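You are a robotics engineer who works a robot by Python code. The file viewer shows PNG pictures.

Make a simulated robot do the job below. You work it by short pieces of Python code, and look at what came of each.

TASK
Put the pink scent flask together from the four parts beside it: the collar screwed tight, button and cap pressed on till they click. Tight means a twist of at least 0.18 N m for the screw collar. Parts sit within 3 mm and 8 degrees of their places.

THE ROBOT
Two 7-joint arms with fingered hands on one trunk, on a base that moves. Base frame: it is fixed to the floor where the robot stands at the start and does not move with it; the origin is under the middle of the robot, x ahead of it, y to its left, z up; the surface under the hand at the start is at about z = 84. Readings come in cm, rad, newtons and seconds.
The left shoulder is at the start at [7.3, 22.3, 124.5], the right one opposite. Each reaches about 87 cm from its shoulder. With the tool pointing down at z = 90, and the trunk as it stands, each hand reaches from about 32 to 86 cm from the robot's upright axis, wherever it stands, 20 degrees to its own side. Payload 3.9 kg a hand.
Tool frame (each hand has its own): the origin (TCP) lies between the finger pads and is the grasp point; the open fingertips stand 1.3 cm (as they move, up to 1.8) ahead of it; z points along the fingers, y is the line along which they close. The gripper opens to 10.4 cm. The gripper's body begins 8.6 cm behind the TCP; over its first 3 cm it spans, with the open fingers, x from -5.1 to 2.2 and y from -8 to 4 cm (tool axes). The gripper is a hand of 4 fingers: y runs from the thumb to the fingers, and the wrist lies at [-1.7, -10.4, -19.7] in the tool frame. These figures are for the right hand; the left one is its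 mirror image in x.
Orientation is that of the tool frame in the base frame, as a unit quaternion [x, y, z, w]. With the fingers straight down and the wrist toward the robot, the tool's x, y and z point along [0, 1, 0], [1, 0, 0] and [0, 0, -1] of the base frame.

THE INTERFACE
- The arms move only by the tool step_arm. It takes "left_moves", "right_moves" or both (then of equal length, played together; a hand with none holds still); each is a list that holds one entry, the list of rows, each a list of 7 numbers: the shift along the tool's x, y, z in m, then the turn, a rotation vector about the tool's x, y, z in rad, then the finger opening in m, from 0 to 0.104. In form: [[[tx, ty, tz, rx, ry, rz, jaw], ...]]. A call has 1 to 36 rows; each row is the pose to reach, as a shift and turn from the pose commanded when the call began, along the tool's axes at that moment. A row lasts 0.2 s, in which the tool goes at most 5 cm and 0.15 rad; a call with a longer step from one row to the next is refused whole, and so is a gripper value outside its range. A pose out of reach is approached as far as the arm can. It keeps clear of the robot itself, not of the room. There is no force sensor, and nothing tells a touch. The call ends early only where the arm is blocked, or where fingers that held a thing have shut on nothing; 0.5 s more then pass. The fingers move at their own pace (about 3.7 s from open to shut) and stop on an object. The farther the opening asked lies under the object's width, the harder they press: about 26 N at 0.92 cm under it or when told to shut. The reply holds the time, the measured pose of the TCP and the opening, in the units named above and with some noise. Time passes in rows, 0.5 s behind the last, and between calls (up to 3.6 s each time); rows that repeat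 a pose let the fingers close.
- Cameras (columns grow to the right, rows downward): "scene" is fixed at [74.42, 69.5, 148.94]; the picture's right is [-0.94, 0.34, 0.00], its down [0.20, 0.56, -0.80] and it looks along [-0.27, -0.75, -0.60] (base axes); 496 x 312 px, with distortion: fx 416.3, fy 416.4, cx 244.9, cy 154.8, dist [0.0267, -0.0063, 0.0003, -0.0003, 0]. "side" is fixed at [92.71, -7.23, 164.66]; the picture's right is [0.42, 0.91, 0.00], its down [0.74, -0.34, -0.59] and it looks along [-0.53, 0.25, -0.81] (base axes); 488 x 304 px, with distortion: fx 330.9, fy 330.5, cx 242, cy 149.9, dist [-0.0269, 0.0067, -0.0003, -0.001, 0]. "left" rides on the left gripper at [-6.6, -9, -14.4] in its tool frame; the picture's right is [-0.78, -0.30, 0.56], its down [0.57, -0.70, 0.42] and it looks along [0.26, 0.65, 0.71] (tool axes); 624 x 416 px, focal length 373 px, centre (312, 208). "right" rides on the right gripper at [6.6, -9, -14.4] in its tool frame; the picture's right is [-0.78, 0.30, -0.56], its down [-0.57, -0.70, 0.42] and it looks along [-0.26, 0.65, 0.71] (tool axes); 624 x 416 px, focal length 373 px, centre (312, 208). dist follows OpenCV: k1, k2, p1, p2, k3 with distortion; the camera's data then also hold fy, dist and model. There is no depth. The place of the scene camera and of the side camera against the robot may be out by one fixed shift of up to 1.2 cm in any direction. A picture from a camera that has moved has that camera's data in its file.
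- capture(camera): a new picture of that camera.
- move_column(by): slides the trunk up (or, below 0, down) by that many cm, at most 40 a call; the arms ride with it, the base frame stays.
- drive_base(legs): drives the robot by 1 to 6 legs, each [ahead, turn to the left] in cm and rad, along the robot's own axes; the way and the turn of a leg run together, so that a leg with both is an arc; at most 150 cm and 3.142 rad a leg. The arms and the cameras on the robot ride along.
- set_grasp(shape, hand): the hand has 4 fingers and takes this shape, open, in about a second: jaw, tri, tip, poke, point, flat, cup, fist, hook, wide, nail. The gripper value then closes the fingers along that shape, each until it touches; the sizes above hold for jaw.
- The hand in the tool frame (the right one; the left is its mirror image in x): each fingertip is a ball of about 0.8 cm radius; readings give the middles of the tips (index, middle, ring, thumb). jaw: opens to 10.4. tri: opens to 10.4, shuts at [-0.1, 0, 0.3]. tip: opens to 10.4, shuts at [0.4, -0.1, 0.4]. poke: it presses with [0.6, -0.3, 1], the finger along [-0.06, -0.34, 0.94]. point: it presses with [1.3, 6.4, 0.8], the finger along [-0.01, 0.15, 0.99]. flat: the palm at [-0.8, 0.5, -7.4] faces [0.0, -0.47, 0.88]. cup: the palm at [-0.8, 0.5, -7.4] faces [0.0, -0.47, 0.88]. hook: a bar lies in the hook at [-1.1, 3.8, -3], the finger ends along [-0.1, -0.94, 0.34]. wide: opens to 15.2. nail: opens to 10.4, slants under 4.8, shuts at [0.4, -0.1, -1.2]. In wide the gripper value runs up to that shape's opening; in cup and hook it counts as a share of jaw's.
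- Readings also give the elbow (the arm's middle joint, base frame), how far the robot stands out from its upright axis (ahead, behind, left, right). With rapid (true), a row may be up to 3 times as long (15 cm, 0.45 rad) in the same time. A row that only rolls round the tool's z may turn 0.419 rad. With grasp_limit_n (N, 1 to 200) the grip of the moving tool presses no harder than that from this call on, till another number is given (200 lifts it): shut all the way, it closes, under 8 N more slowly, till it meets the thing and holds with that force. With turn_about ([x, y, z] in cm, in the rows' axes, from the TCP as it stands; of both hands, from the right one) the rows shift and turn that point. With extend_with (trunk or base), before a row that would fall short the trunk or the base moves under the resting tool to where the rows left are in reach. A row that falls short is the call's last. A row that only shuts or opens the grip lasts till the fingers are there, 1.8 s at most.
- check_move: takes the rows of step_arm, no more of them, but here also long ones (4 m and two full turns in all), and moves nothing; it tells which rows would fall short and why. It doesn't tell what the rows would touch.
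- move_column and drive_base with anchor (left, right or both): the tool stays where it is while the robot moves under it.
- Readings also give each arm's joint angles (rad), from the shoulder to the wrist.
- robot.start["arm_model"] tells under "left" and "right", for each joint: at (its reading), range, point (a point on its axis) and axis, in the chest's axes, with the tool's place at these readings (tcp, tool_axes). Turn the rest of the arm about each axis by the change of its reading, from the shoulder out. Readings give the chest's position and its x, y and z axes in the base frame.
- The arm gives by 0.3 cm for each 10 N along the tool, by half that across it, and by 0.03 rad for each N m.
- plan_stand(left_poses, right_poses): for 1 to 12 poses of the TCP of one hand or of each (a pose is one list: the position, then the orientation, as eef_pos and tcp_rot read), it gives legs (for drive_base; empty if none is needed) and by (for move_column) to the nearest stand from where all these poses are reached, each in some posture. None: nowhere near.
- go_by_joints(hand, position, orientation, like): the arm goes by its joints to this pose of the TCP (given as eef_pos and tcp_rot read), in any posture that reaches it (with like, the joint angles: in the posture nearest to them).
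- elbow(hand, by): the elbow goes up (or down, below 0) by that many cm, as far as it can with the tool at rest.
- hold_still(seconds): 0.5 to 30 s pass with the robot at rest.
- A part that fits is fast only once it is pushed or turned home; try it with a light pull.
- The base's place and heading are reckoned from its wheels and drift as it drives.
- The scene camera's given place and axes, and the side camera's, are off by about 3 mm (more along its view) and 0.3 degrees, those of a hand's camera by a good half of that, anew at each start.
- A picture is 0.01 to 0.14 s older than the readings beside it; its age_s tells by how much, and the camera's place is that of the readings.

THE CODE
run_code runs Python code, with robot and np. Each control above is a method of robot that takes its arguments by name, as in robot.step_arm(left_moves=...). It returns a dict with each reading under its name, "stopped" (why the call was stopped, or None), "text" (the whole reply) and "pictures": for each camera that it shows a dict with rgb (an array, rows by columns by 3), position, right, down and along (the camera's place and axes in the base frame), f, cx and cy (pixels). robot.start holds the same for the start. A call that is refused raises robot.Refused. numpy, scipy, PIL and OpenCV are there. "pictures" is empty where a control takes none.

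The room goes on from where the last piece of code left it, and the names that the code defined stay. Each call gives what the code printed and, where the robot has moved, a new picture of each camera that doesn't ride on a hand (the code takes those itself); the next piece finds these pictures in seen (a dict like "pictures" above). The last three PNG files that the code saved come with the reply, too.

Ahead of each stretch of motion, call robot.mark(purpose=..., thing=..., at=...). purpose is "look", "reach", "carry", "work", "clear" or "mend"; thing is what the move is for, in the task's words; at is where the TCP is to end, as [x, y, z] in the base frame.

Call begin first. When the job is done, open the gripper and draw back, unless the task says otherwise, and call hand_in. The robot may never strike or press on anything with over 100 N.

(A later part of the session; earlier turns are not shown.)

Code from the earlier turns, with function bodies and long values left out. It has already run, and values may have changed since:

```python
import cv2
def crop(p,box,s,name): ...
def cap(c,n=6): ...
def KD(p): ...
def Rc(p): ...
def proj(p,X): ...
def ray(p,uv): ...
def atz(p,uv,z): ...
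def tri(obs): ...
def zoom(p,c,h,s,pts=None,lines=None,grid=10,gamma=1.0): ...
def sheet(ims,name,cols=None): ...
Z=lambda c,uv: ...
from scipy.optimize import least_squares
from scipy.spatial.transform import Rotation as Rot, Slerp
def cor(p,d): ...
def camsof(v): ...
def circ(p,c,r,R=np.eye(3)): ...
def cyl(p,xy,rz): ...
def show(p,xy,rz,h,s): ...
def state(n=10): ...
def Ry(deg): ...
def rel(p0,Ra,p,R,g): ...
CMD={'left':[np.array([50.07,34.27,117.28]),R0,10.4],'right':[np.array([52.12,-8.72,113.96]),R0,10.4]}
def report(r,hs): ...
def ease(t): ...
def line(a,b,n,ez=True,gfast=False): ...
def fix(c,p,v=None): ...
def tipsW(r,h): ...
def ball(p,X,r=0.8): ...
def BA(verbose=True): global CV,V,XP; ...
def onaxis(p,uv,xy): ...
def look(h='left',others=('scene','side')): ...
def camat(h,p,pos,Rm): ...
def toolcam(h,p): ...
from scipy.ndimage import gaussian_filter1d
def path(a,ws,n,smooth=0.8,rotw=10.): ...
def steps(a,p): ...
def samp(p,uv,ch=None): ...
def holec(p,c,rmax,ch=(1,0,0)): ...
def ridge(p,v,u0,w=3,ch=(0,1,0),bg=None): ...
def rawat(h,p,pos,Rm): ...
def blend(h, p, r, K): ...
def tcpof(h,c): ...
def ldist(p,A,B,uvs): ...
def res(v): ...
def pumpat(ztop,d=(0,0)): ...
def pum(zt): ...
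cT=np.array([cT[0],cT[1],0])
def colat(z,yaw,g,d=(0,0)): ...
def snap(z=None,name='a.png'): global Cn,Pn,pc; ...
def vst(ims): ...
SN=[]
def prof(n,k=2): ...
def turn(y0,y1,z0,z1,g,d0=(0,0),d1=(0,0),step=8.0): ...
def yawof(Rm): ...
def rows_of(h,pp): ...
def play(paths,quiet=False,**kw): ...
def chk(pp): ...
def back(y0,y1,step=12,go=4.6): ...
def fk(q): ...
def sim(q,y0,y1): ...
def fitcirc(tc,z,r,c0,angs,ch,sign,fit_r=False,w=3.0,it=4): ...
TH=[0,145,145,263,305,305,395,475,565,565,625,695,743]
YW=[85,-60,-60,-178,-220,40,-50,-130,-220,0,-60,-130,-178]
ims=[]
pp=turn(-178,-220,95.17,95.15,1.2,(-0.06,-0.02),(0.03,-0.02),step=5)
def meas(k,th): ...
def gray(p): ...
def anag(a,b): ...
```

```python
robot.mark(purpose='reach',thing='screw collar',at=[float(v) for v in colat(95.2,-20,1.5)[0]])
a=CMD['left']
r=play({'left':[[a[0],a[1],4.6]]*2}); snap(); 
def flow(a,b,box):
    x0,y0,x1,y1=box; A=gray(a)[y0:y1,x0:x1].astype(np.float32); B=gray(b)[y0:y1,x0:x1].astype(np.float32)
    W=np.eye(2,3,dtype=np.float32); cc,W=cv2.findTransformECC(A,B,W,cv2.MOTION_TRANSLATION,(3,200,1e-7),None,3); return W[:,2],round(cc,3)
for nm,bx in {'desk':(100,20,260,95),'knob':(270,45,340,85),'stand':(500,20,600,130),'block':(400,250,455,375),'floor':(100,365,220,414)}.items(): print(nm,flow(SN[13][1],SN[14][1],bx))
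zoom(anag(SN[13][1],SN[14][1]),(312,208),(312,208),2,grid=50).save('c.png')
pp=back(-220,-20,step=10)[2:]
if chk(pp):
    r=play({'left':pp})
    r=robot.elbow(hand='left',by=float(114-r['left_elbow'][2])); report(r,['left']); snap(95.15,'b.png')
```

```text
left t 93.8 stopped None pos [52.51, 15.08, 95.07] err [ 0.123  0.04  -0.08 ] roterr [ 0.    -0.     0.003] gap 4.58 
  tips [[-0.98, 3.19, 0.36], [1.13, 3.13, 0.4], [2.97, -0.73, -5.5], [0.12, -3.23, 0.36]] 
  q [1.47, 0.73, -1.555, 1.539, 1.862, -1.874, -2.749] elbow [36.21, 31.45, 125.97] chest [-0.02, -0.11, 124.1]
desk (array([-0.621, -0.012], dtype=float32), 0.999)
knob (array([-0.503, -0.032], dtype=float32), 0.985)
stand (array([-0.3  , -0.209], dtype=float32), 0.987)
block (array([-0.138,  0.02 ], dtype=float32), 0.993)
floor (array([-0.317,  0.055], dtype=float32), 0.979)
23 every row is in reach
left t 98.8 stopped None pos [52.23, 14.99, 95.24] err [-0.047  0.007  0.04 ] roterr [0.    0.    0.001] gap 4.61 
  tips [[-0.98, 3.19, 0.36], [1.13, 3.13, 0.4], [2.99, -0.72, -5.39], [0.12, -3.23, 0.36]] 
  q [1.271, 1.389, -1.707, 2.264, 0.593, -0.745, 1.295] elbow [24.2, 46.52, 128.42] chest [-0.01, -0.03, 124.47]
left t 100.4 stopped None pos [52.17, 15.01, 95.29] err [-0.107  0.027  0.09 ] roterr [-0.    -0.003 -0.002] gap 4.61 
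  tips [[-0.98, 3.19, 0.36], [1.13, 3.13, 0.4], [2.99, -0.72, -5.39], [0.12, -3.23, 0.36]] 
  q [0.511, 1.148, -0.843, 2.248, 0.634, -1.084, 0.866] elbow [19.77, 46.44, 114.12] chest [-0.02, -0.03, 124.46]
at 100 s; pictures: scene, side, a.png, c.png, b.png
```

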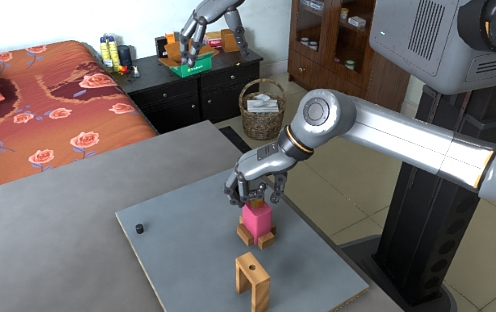

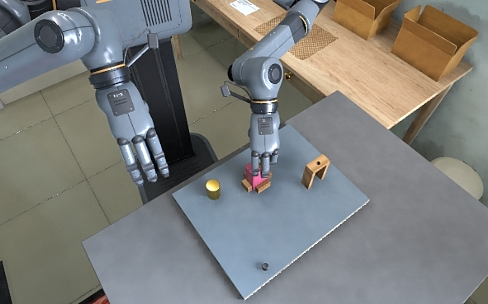

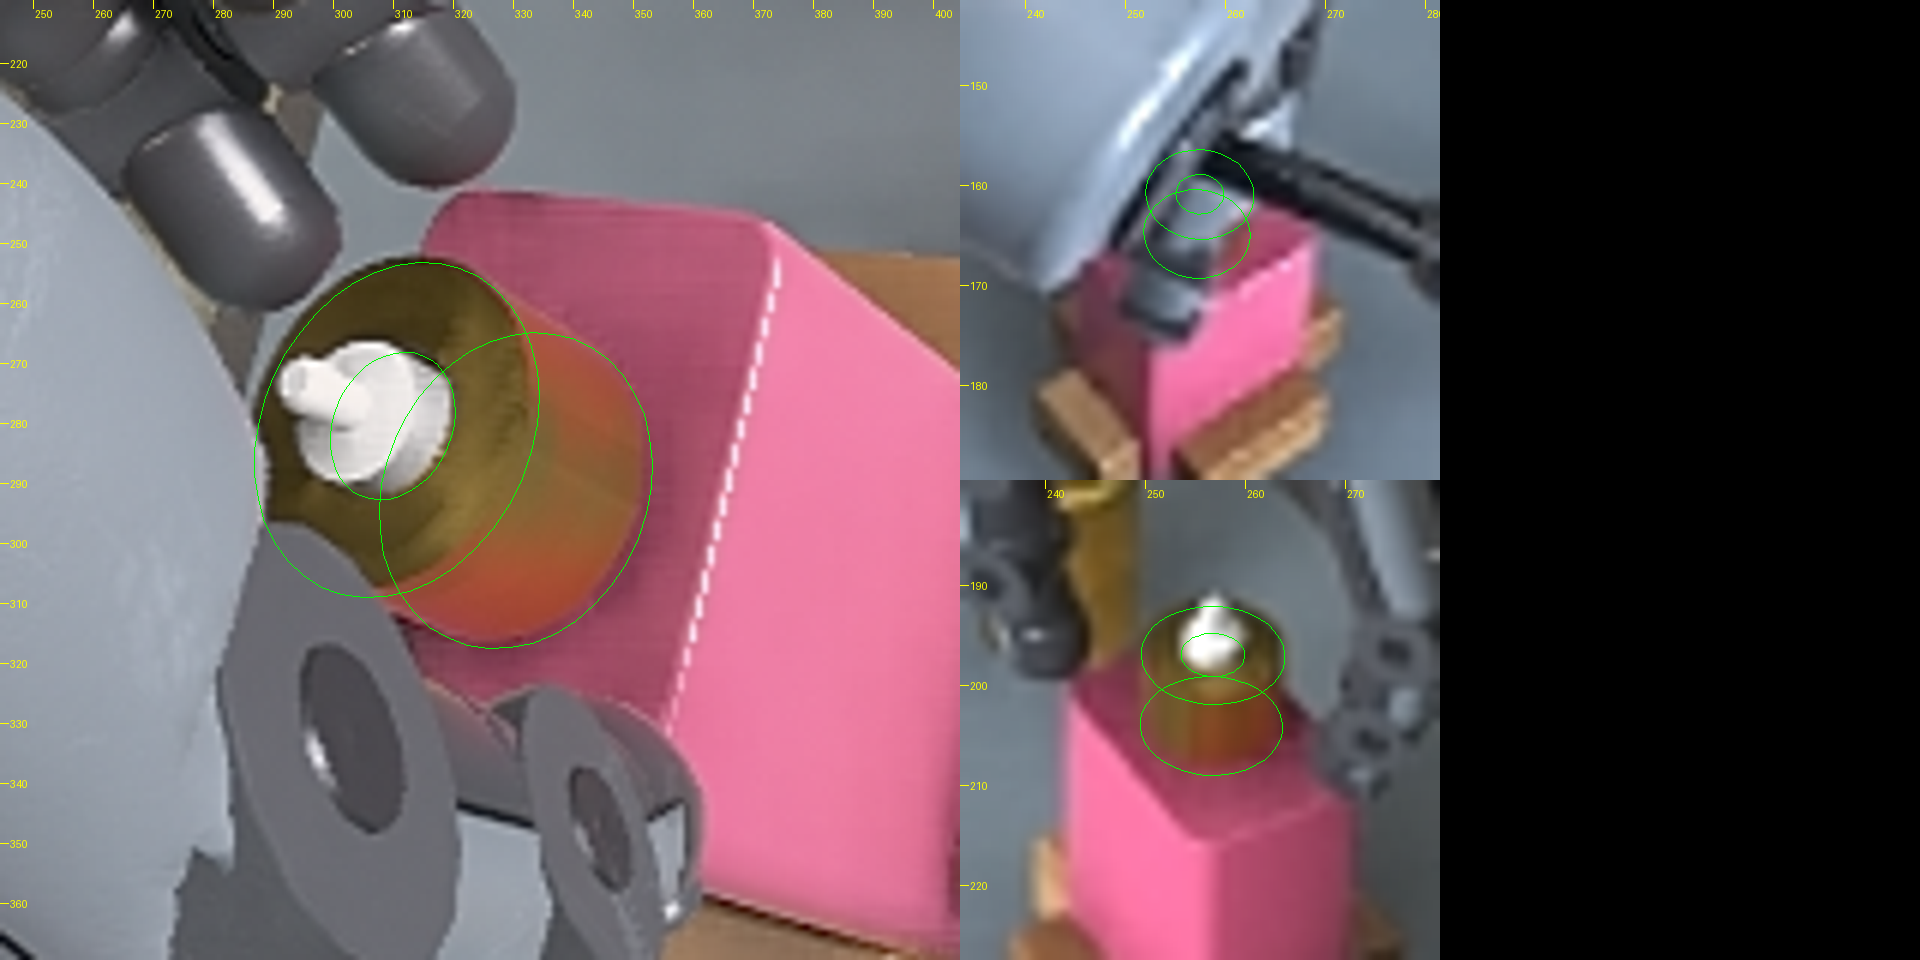

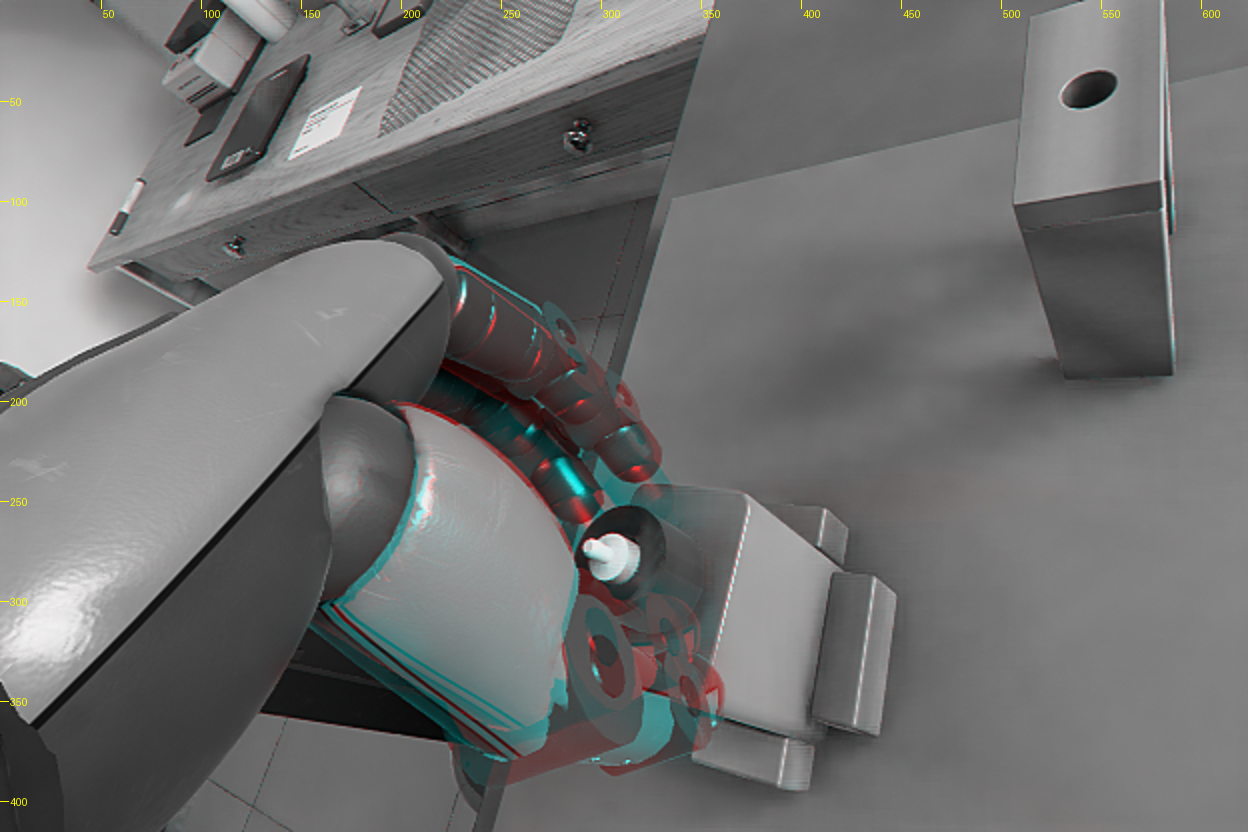

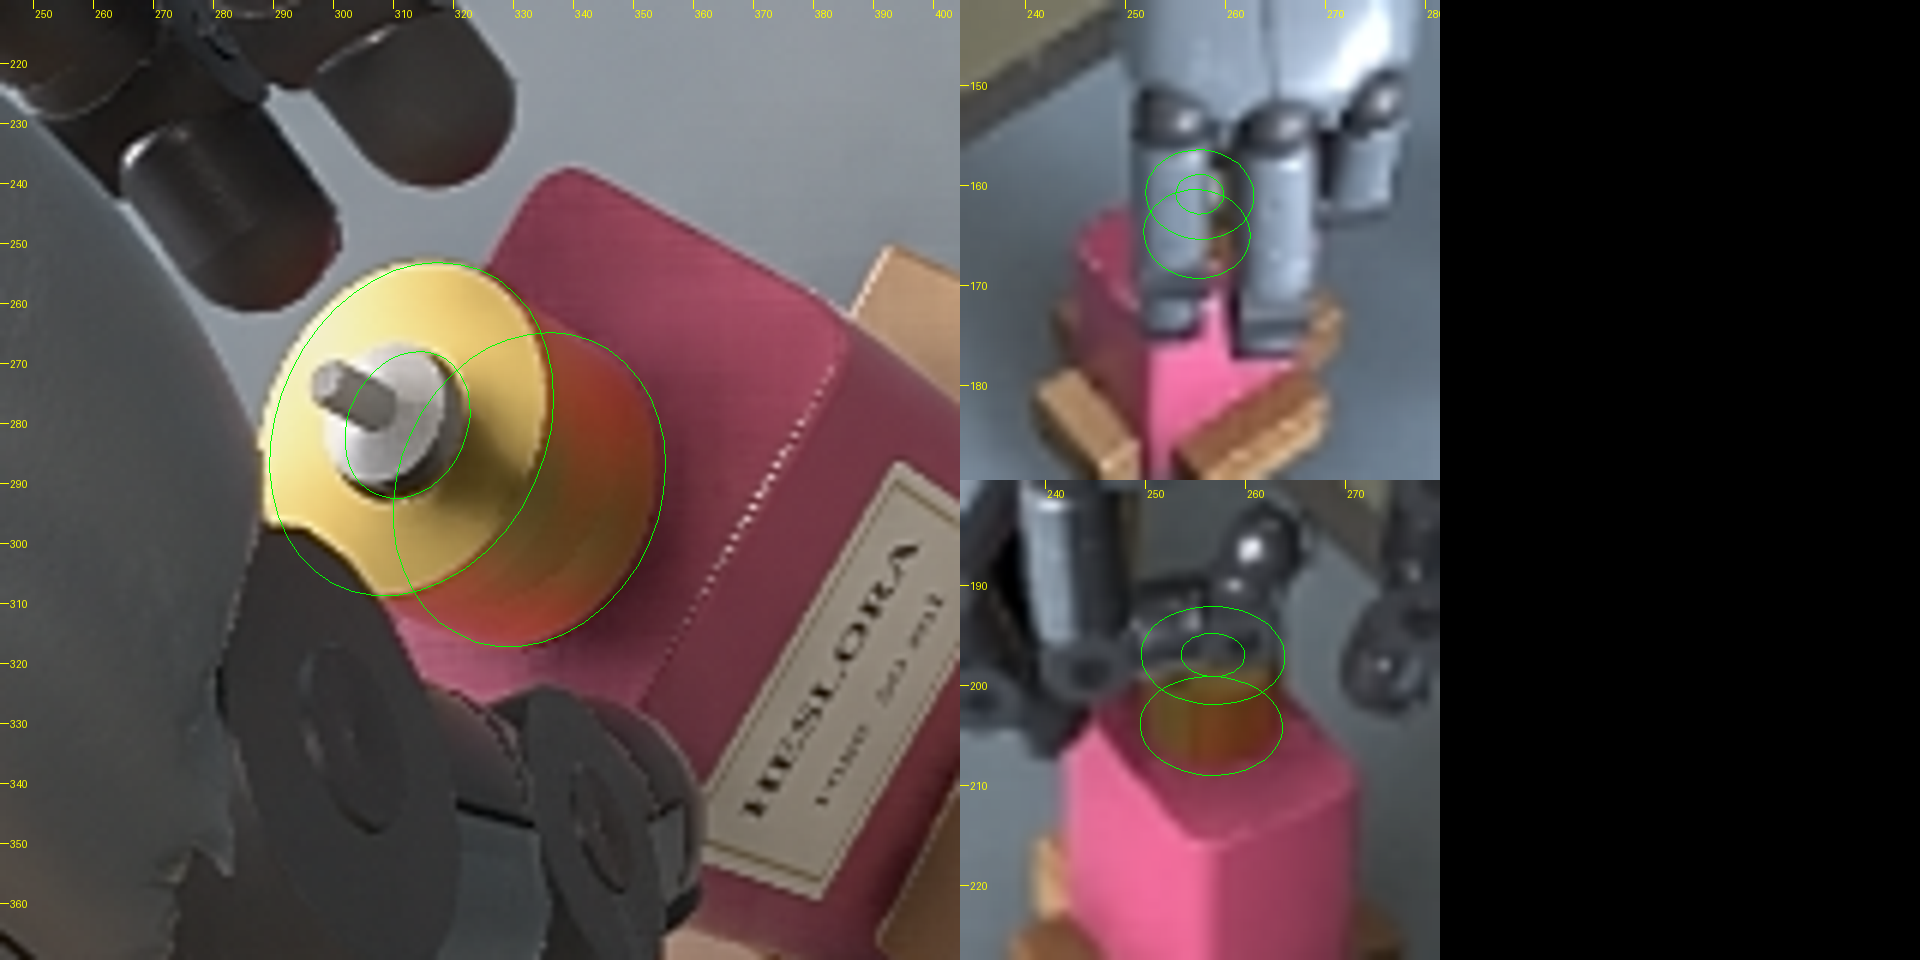

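```python
robot.mark(purpose='work',thing='screw collar',at=[float(v) for v in colat(95.1,-130,1.2)[0]])
TH+= [785,785]; YW+=[-220,-20]
D=(0.02,-0.02)
w=colat(95.15,-20,1.2,D)
r=play({'left':[w]*5+turn(-20,-130,95.15,95.1,1.2,D,(-0.02,-0.02),step=6)},grasp_limit_n=20); snap(); TH.append(895); YW.append(-130)
for k in (7,11,16): meas(k,TH[k])
sheet([zoom(s_[1],(328,284),70,6,grid=10,gamma=.8) for s_ in (SN[11],SN[-1])],'b.png',2)
zoom(anag(SN[11][1],SN[16][1]),(312,208),(312,208),2,grid=50).save('c.png')
```

```text
left t 107.2 stopped None pos [52.2, 15.04, 95.08] err [-0.01  -0.033 -0.02 ] roterr [-0.004 -0.001  0.004] gap 1.85 
  tips [[-0.77, 1.55, 0.4], [1.13, 1.48, 0.44], [3.01, -0.52, -6.38], [-0.03, -1.88, 0.14]] 
  q [0.934, 0.911, -0.867, 1.588, 1.918, -1.585, -1.48] elbow [29.76, 40.27, 116.85] chest [0.0, -0.02, 124.48]
7 475 -130 [0.113 0.123] h 0.21 lat -0.008 0.25 0.18
11 695 -130 [0.179 0.251] h 0.332 lat -0.011 0.23 0.22
16 895 -130 [0.144 0.208] h 0.431 lat 0.001 0.29 0.17
at 107 s; pictures: scene, side, a.png, b.png, c.png
```

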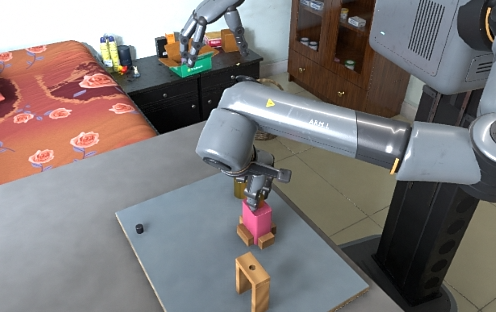

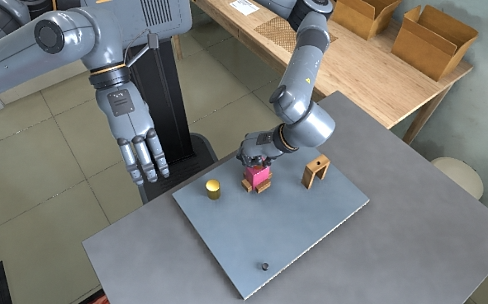

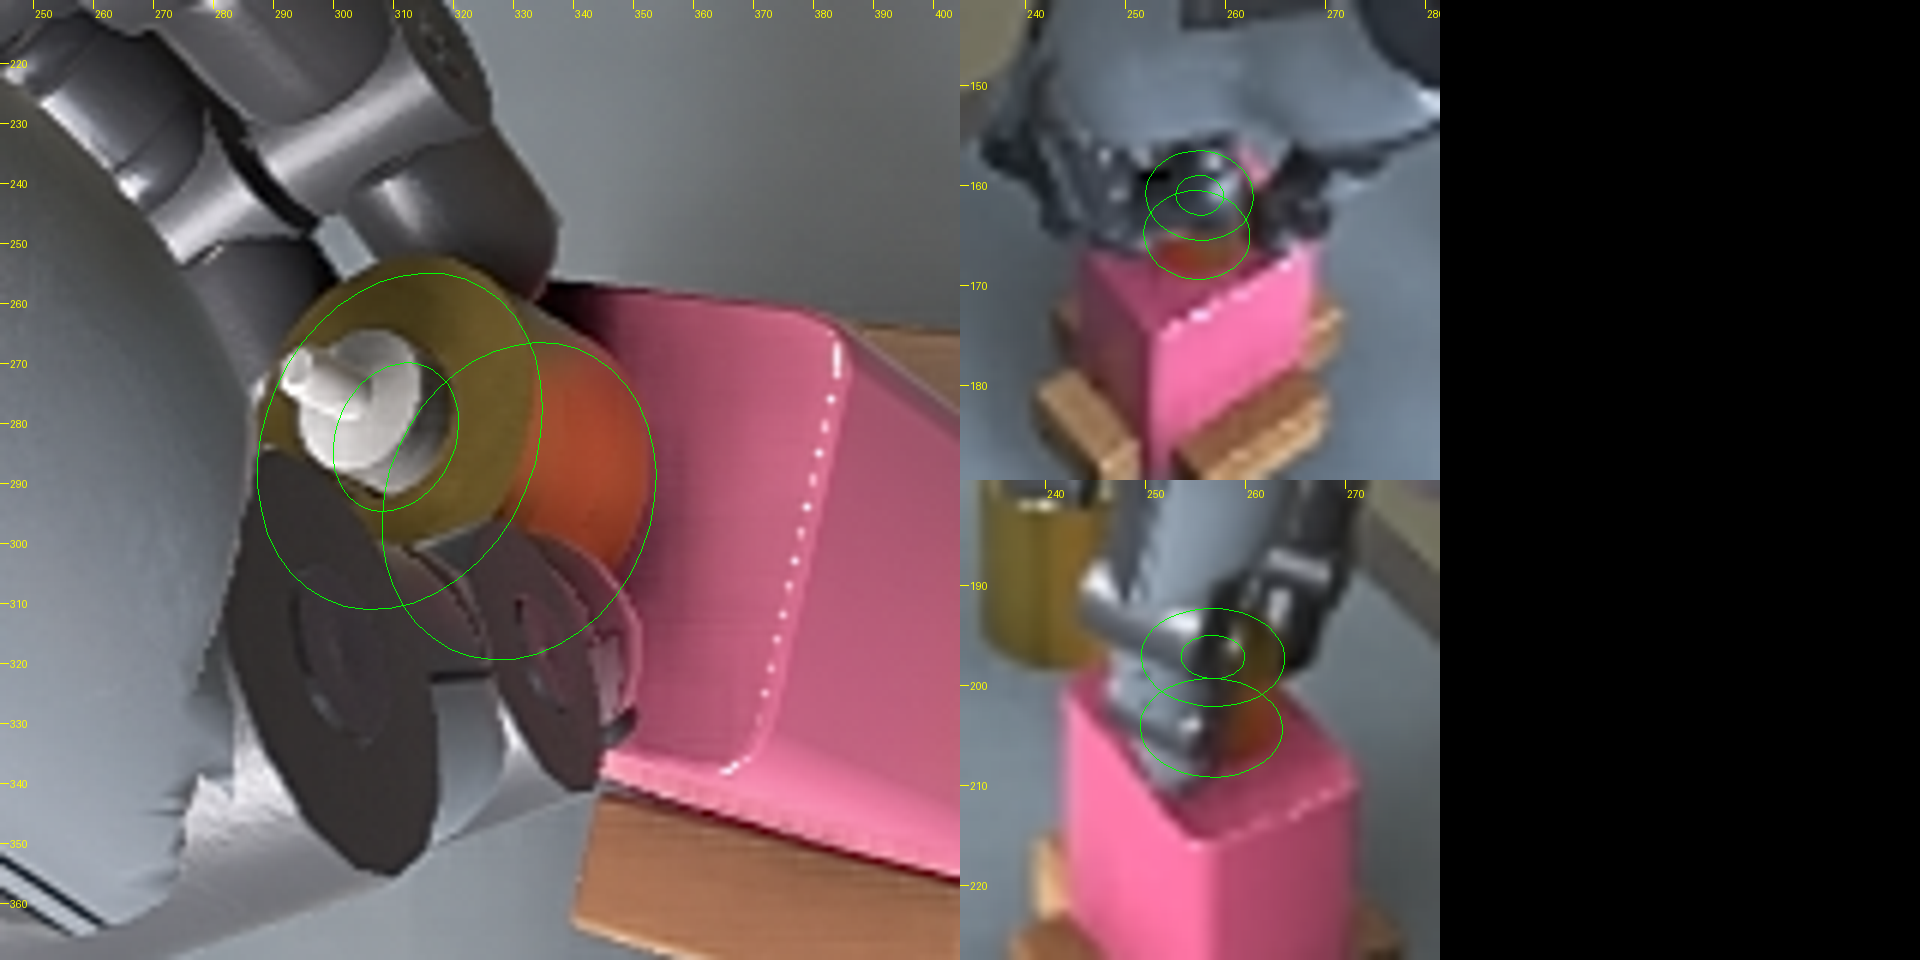

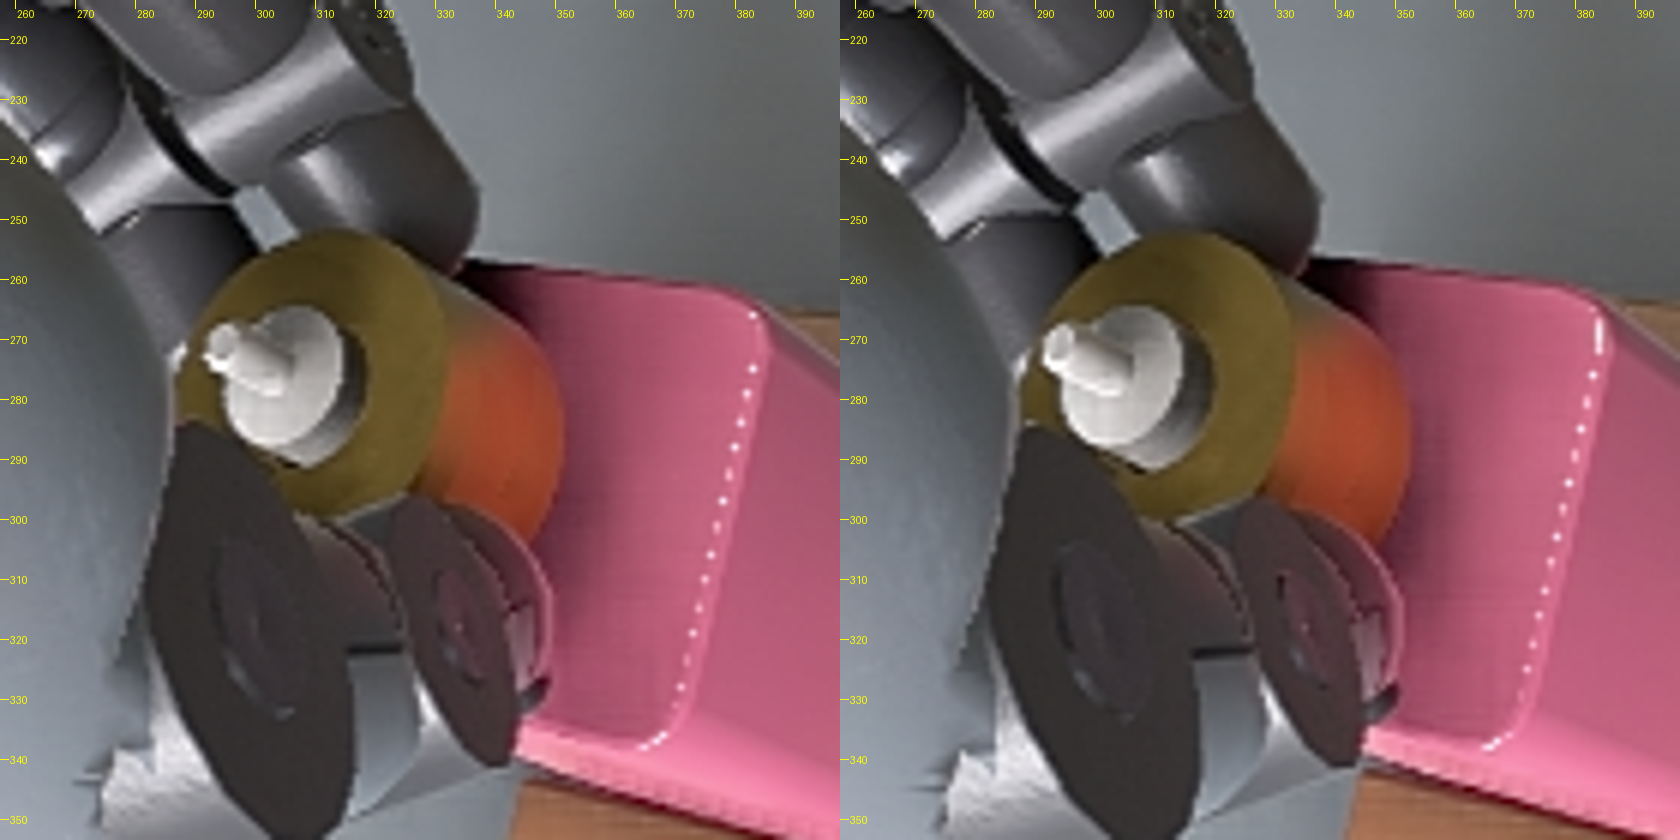

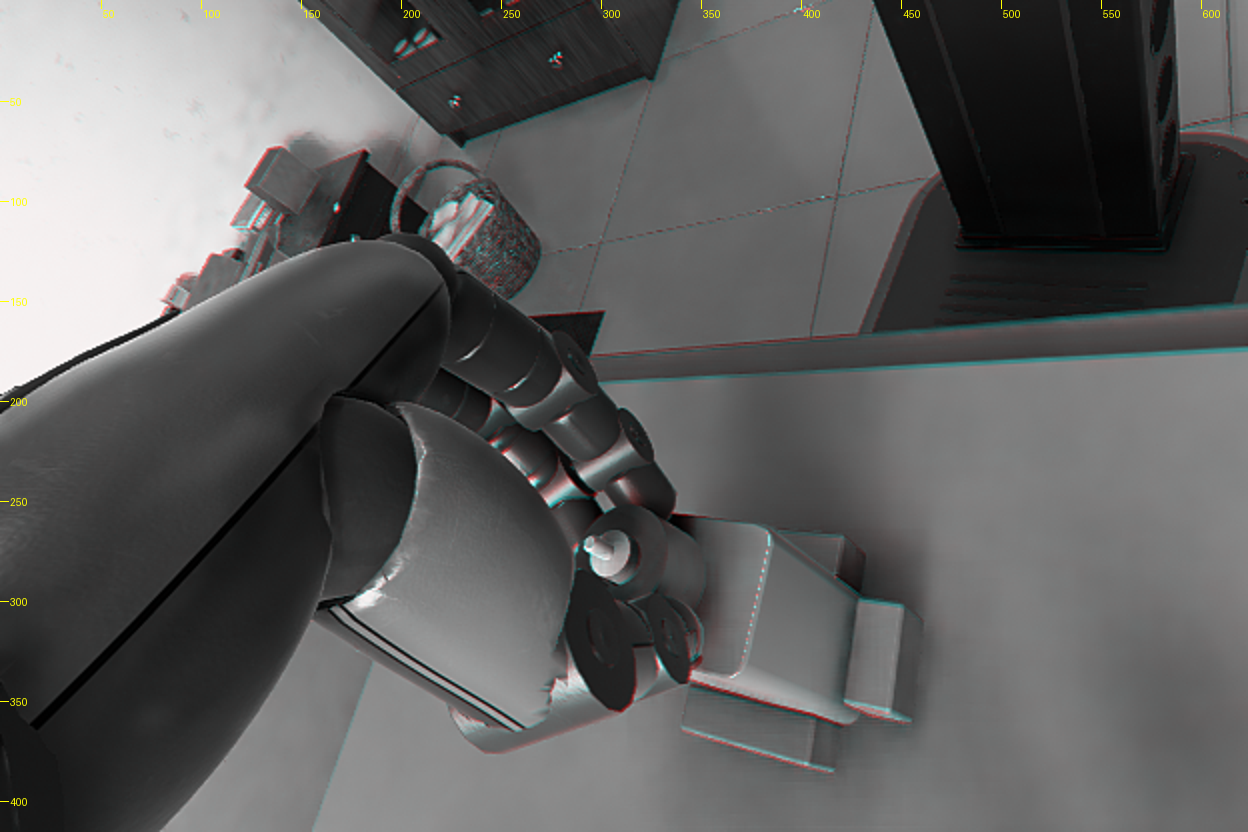

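```python
robot.mark(purpose='work',thing='screw collar',at=[float(v) for v in colat(95.08,-178,1.2)[0]])
r=play({'left':turn(-130,-178,95.1,95.08,1.2,(-0.02,-0.02),(0.0,-0.02),step=5)}); snap(); TH.append(943); YW.append(-178)
for k in (3,12,17): meas(k,TH[k])
sheet([zoom(anag(SN[16][1],SN[17][1]),(310,280),80,6,grid=10,gamma=.7)],'b.png')
zoom(anag(SN[12][1],SN[17][1]),(312,208),(312,208),2,grid=50).save('c.png')
```

```text
left t 109.8 stopped None pos [52.24, 15.01, 95.1] err [-0.065 -0.072  0.02 ] roterr [-0.003  0.003  0.005] gap 1.85 
  tips [[-0.77, 1.55, 0.4], [1.13, 1.48, 0.44], [3.01, -0.52, -6.38], [-0.03, -1.88, 0.14]] 
  q [1.258, 0.773, -1.251, 1.41, 1.983, -1.852, -2.183] elbow [35.09, 34.26, 122.15] chest [0.01, -0.03, 124.44]
3 263 -178 [0.13  0.094] h 0.091 lat 0.029 0.18 0.19
12 743 -178 [0.166 0.262] h 0.369 lat 0.034 0.24 0.16
17 943 -178 [0.154 0.204] h 0.454 lat 0.033 0.33 0.13
at 110 s; pictures: scene, side, a.png, b.png, c.png
```

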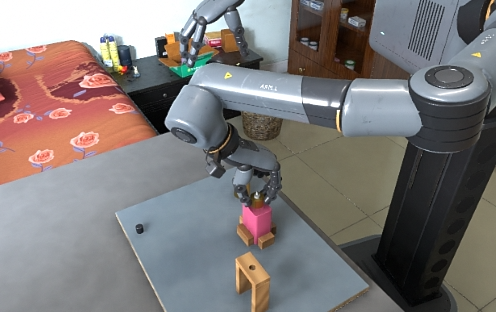

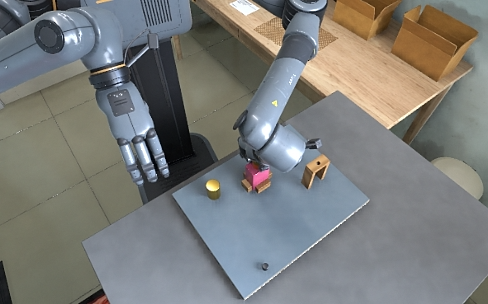

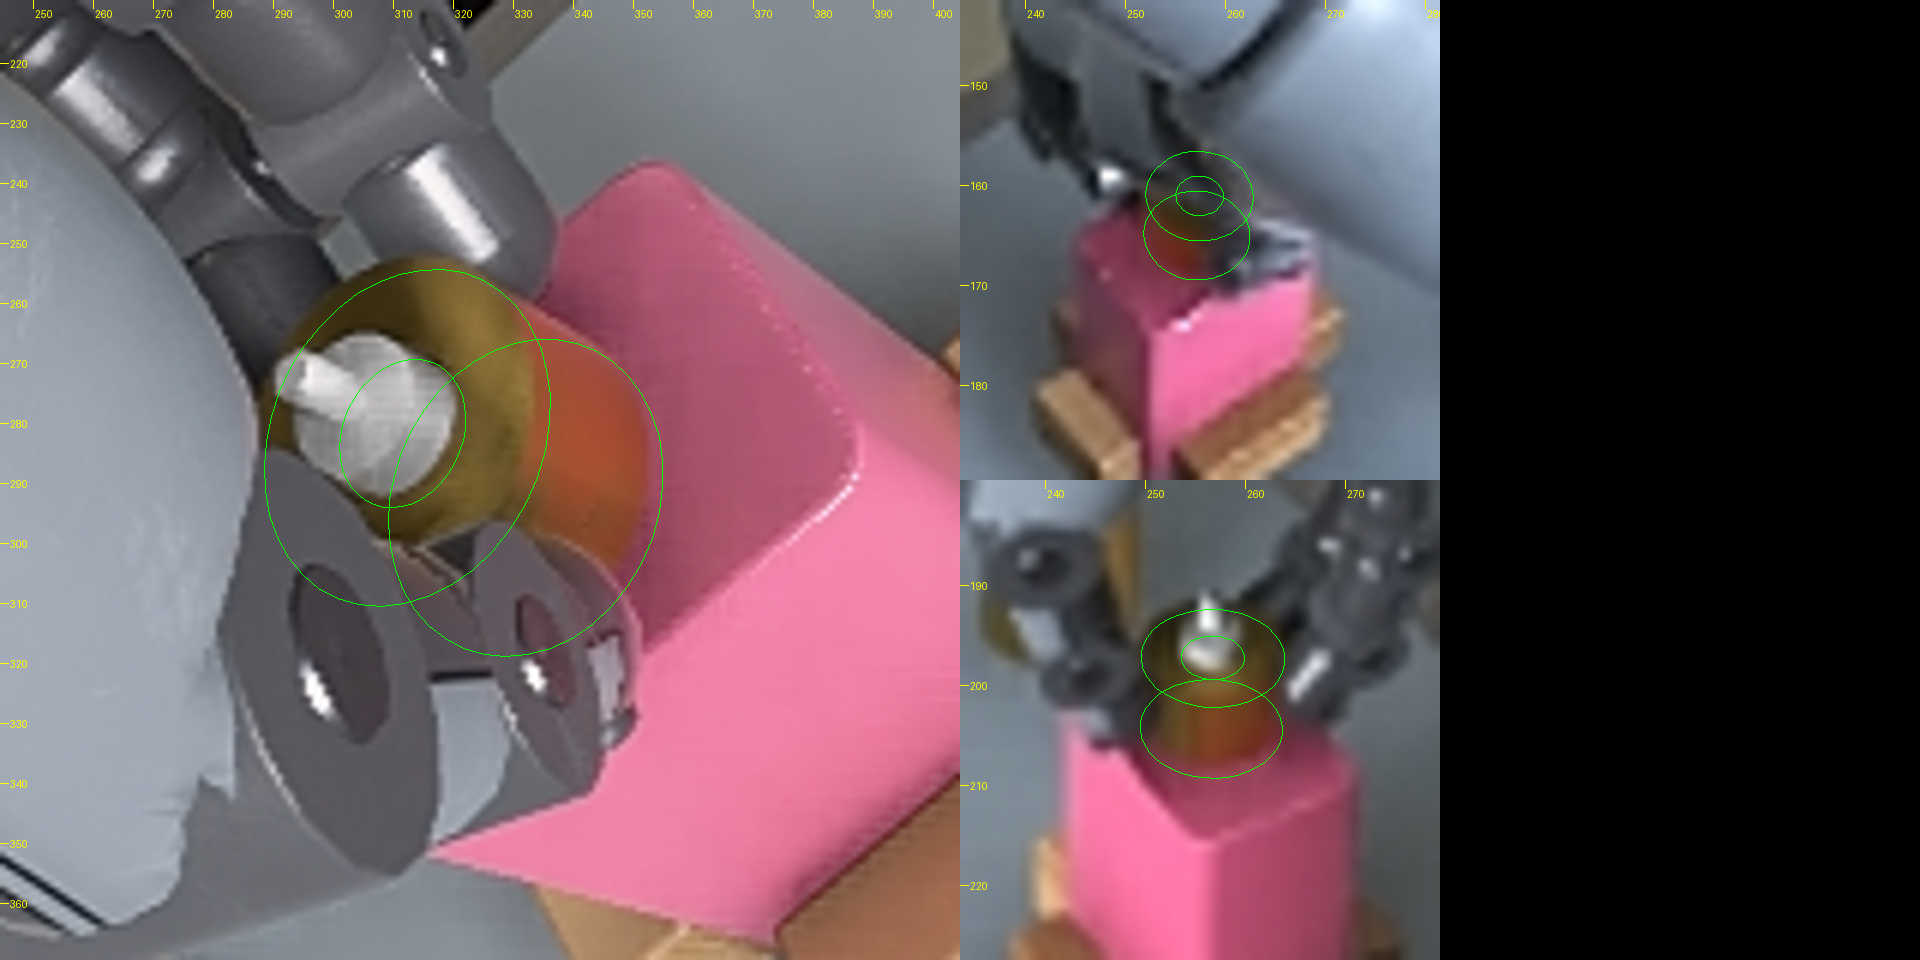

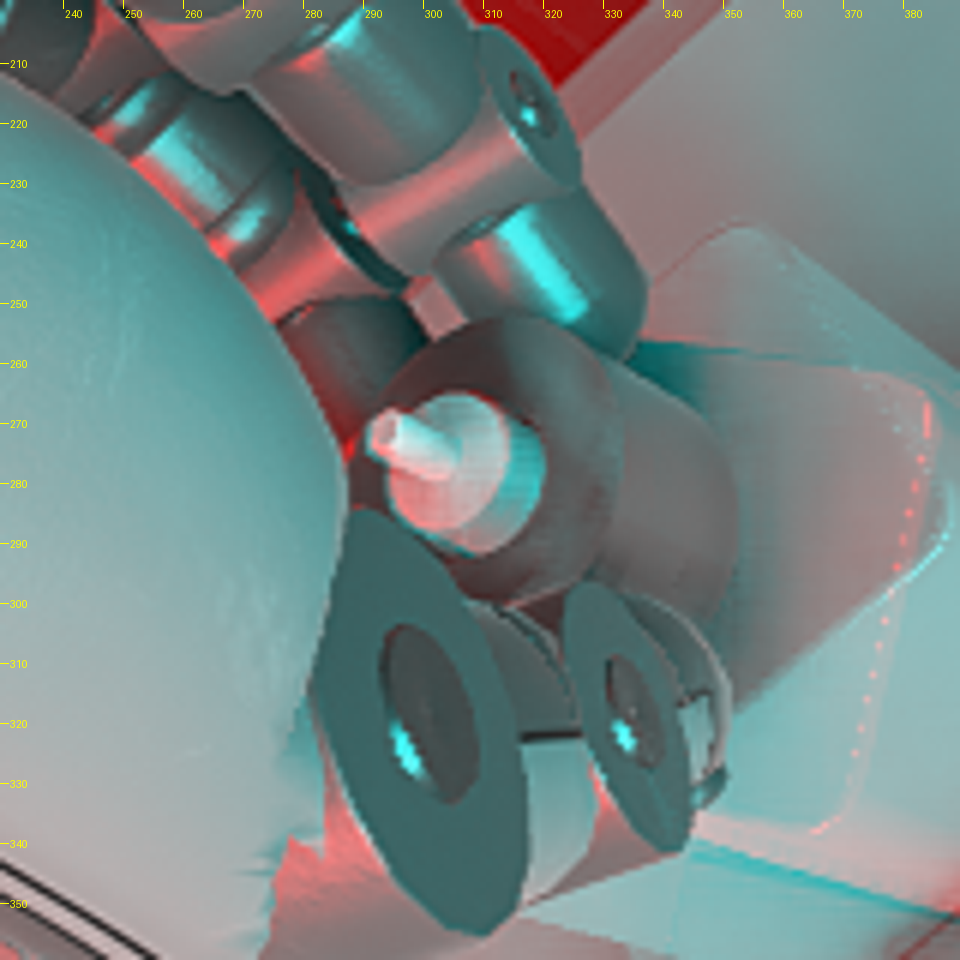

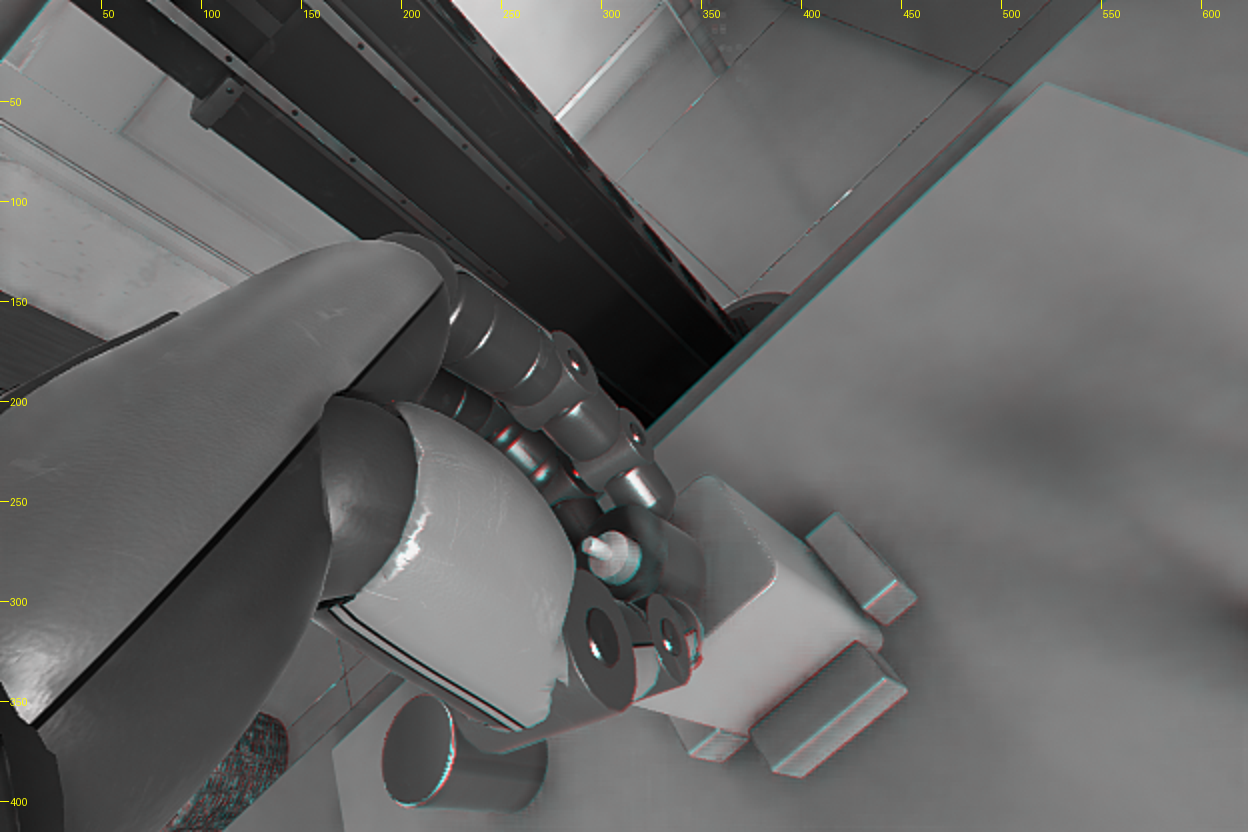

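```python
robot.mark(purpose='work',thing='screw collar',at=[float(v) for v in colat(95.05,-220,1.2)[0]])
r=play({'left':turn(-178,-220,95.08,95.06,1.2,(0.0,-0.02),(0.03,-0.02),step=6)}); snap(); TH.append(985); YW.append(-220)
for k in (4,8,13,18): meas(k,TH[k])
def whitew(k):
    p=SN[k][1]; a=p['rgb'][255:298,284:326,2]; m=np.clip((a-70)/60,0,1)
    from scipy.ndimage import label
    out=[]
    d=np.array([0.89,0.456])
    c=np.array([308.5,279.5])
    for off in (-7,-6,6,7):
        s=np.arange(-22,18,0.05); v=samp(p,c+off*np.array([-d[1],d[0]])+s[:,None]*d,(0,0,1)); i=np.argmin(abs(s)); 
        lo=i
        while lo>0 and v[lo]>75: lo-=1
        hi=i
        while hi<len(s)-1 and v[hi]>75: hi+=1
        out.append(s[hi]-s[lo])
    return np.array(out)
for k in (3,12,17,4,8,13,18): w_=whitew(k); print(TH[k],YW[k],w_,w_.mean()/13.2)
sheet([zoom(anag(SN[17][1],SN[18][1]),(310,280),80,6,grid=10,gamma=.7)],'b.png')
for nm,bx in {'desk':(100,20,260,95),'knob':(270,45,340,85),'stand':(500,20,600,130),'block':(400,250,455,375),'floor':(100,365,220,414)}.items(): print(nm,flow(SN[13][1],SN[18][1],bx))
```

```text
left t 112.0 stopped None pos [52.27, 15.06, 95.02] err [-0.117  0.02  -0.04 ] roterr [0.004 0.006 0.001] gap 1.85 
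  tips [[-0.77, 1.55, 0.4], [1.13, 1.48, 0.44], [3.01, -0.52, -6.38], [-0.03, -1.88, 0.14]] 
  q [1.445, 0.723, -1.539, 1.532, 1.841, -1.883, -2.747] elbow [36.46, 31.61, 125.75] chest [0.1, -0.1, 124.6]
4 305 -220 [0.119 0.087] h 0.093 lat 0.056 0.22 0.14
8 565 -220 [0.137 0.158] h 0.242 lat 0.069 0.27 0.15
13 785 -220 [0.179 0.254] h 0.352 lat 0.064 0.33 0.13
18 985 -220 [0.152 0.198] h 0.462 lat 0.054 0.41 0.13
263 -178 [14.3  16.35 16.4  15.35] 1.1818181818181988
743 -178 [21.5  21.35 21.05 19.95] 1.5880681818182043
943 -178 [23.3  24.1  23.   22.15] 1.7528409090909343
305 -220 [17.   17.9  19.15 17.8 ] 1.3607954545454741
565 -220 [19.5  20.55 20.9  20.  ] 1.5331439393939614
785 -220 [22.05 22.85 21.25 21.  ] 1.6505681818182054
985 -220 [23.45 24.45 23.4  22.6 ] 1.7784090909091164
desk (array([0.169, 1.743], dtype=float32), 0.997)
knob (array([0.133, 1.414], dtype=float32), 0.903)
stand (array([ 0.573, -0.279], dtype=float32), 0.987)
block (array([0.587, 0.922], dtype=float32), 0.991)
floor (array([-1.005,  1.88 ], dtype=float32), 0.992)
at 112 s; pictures: scene, side, a.png, b.png
```

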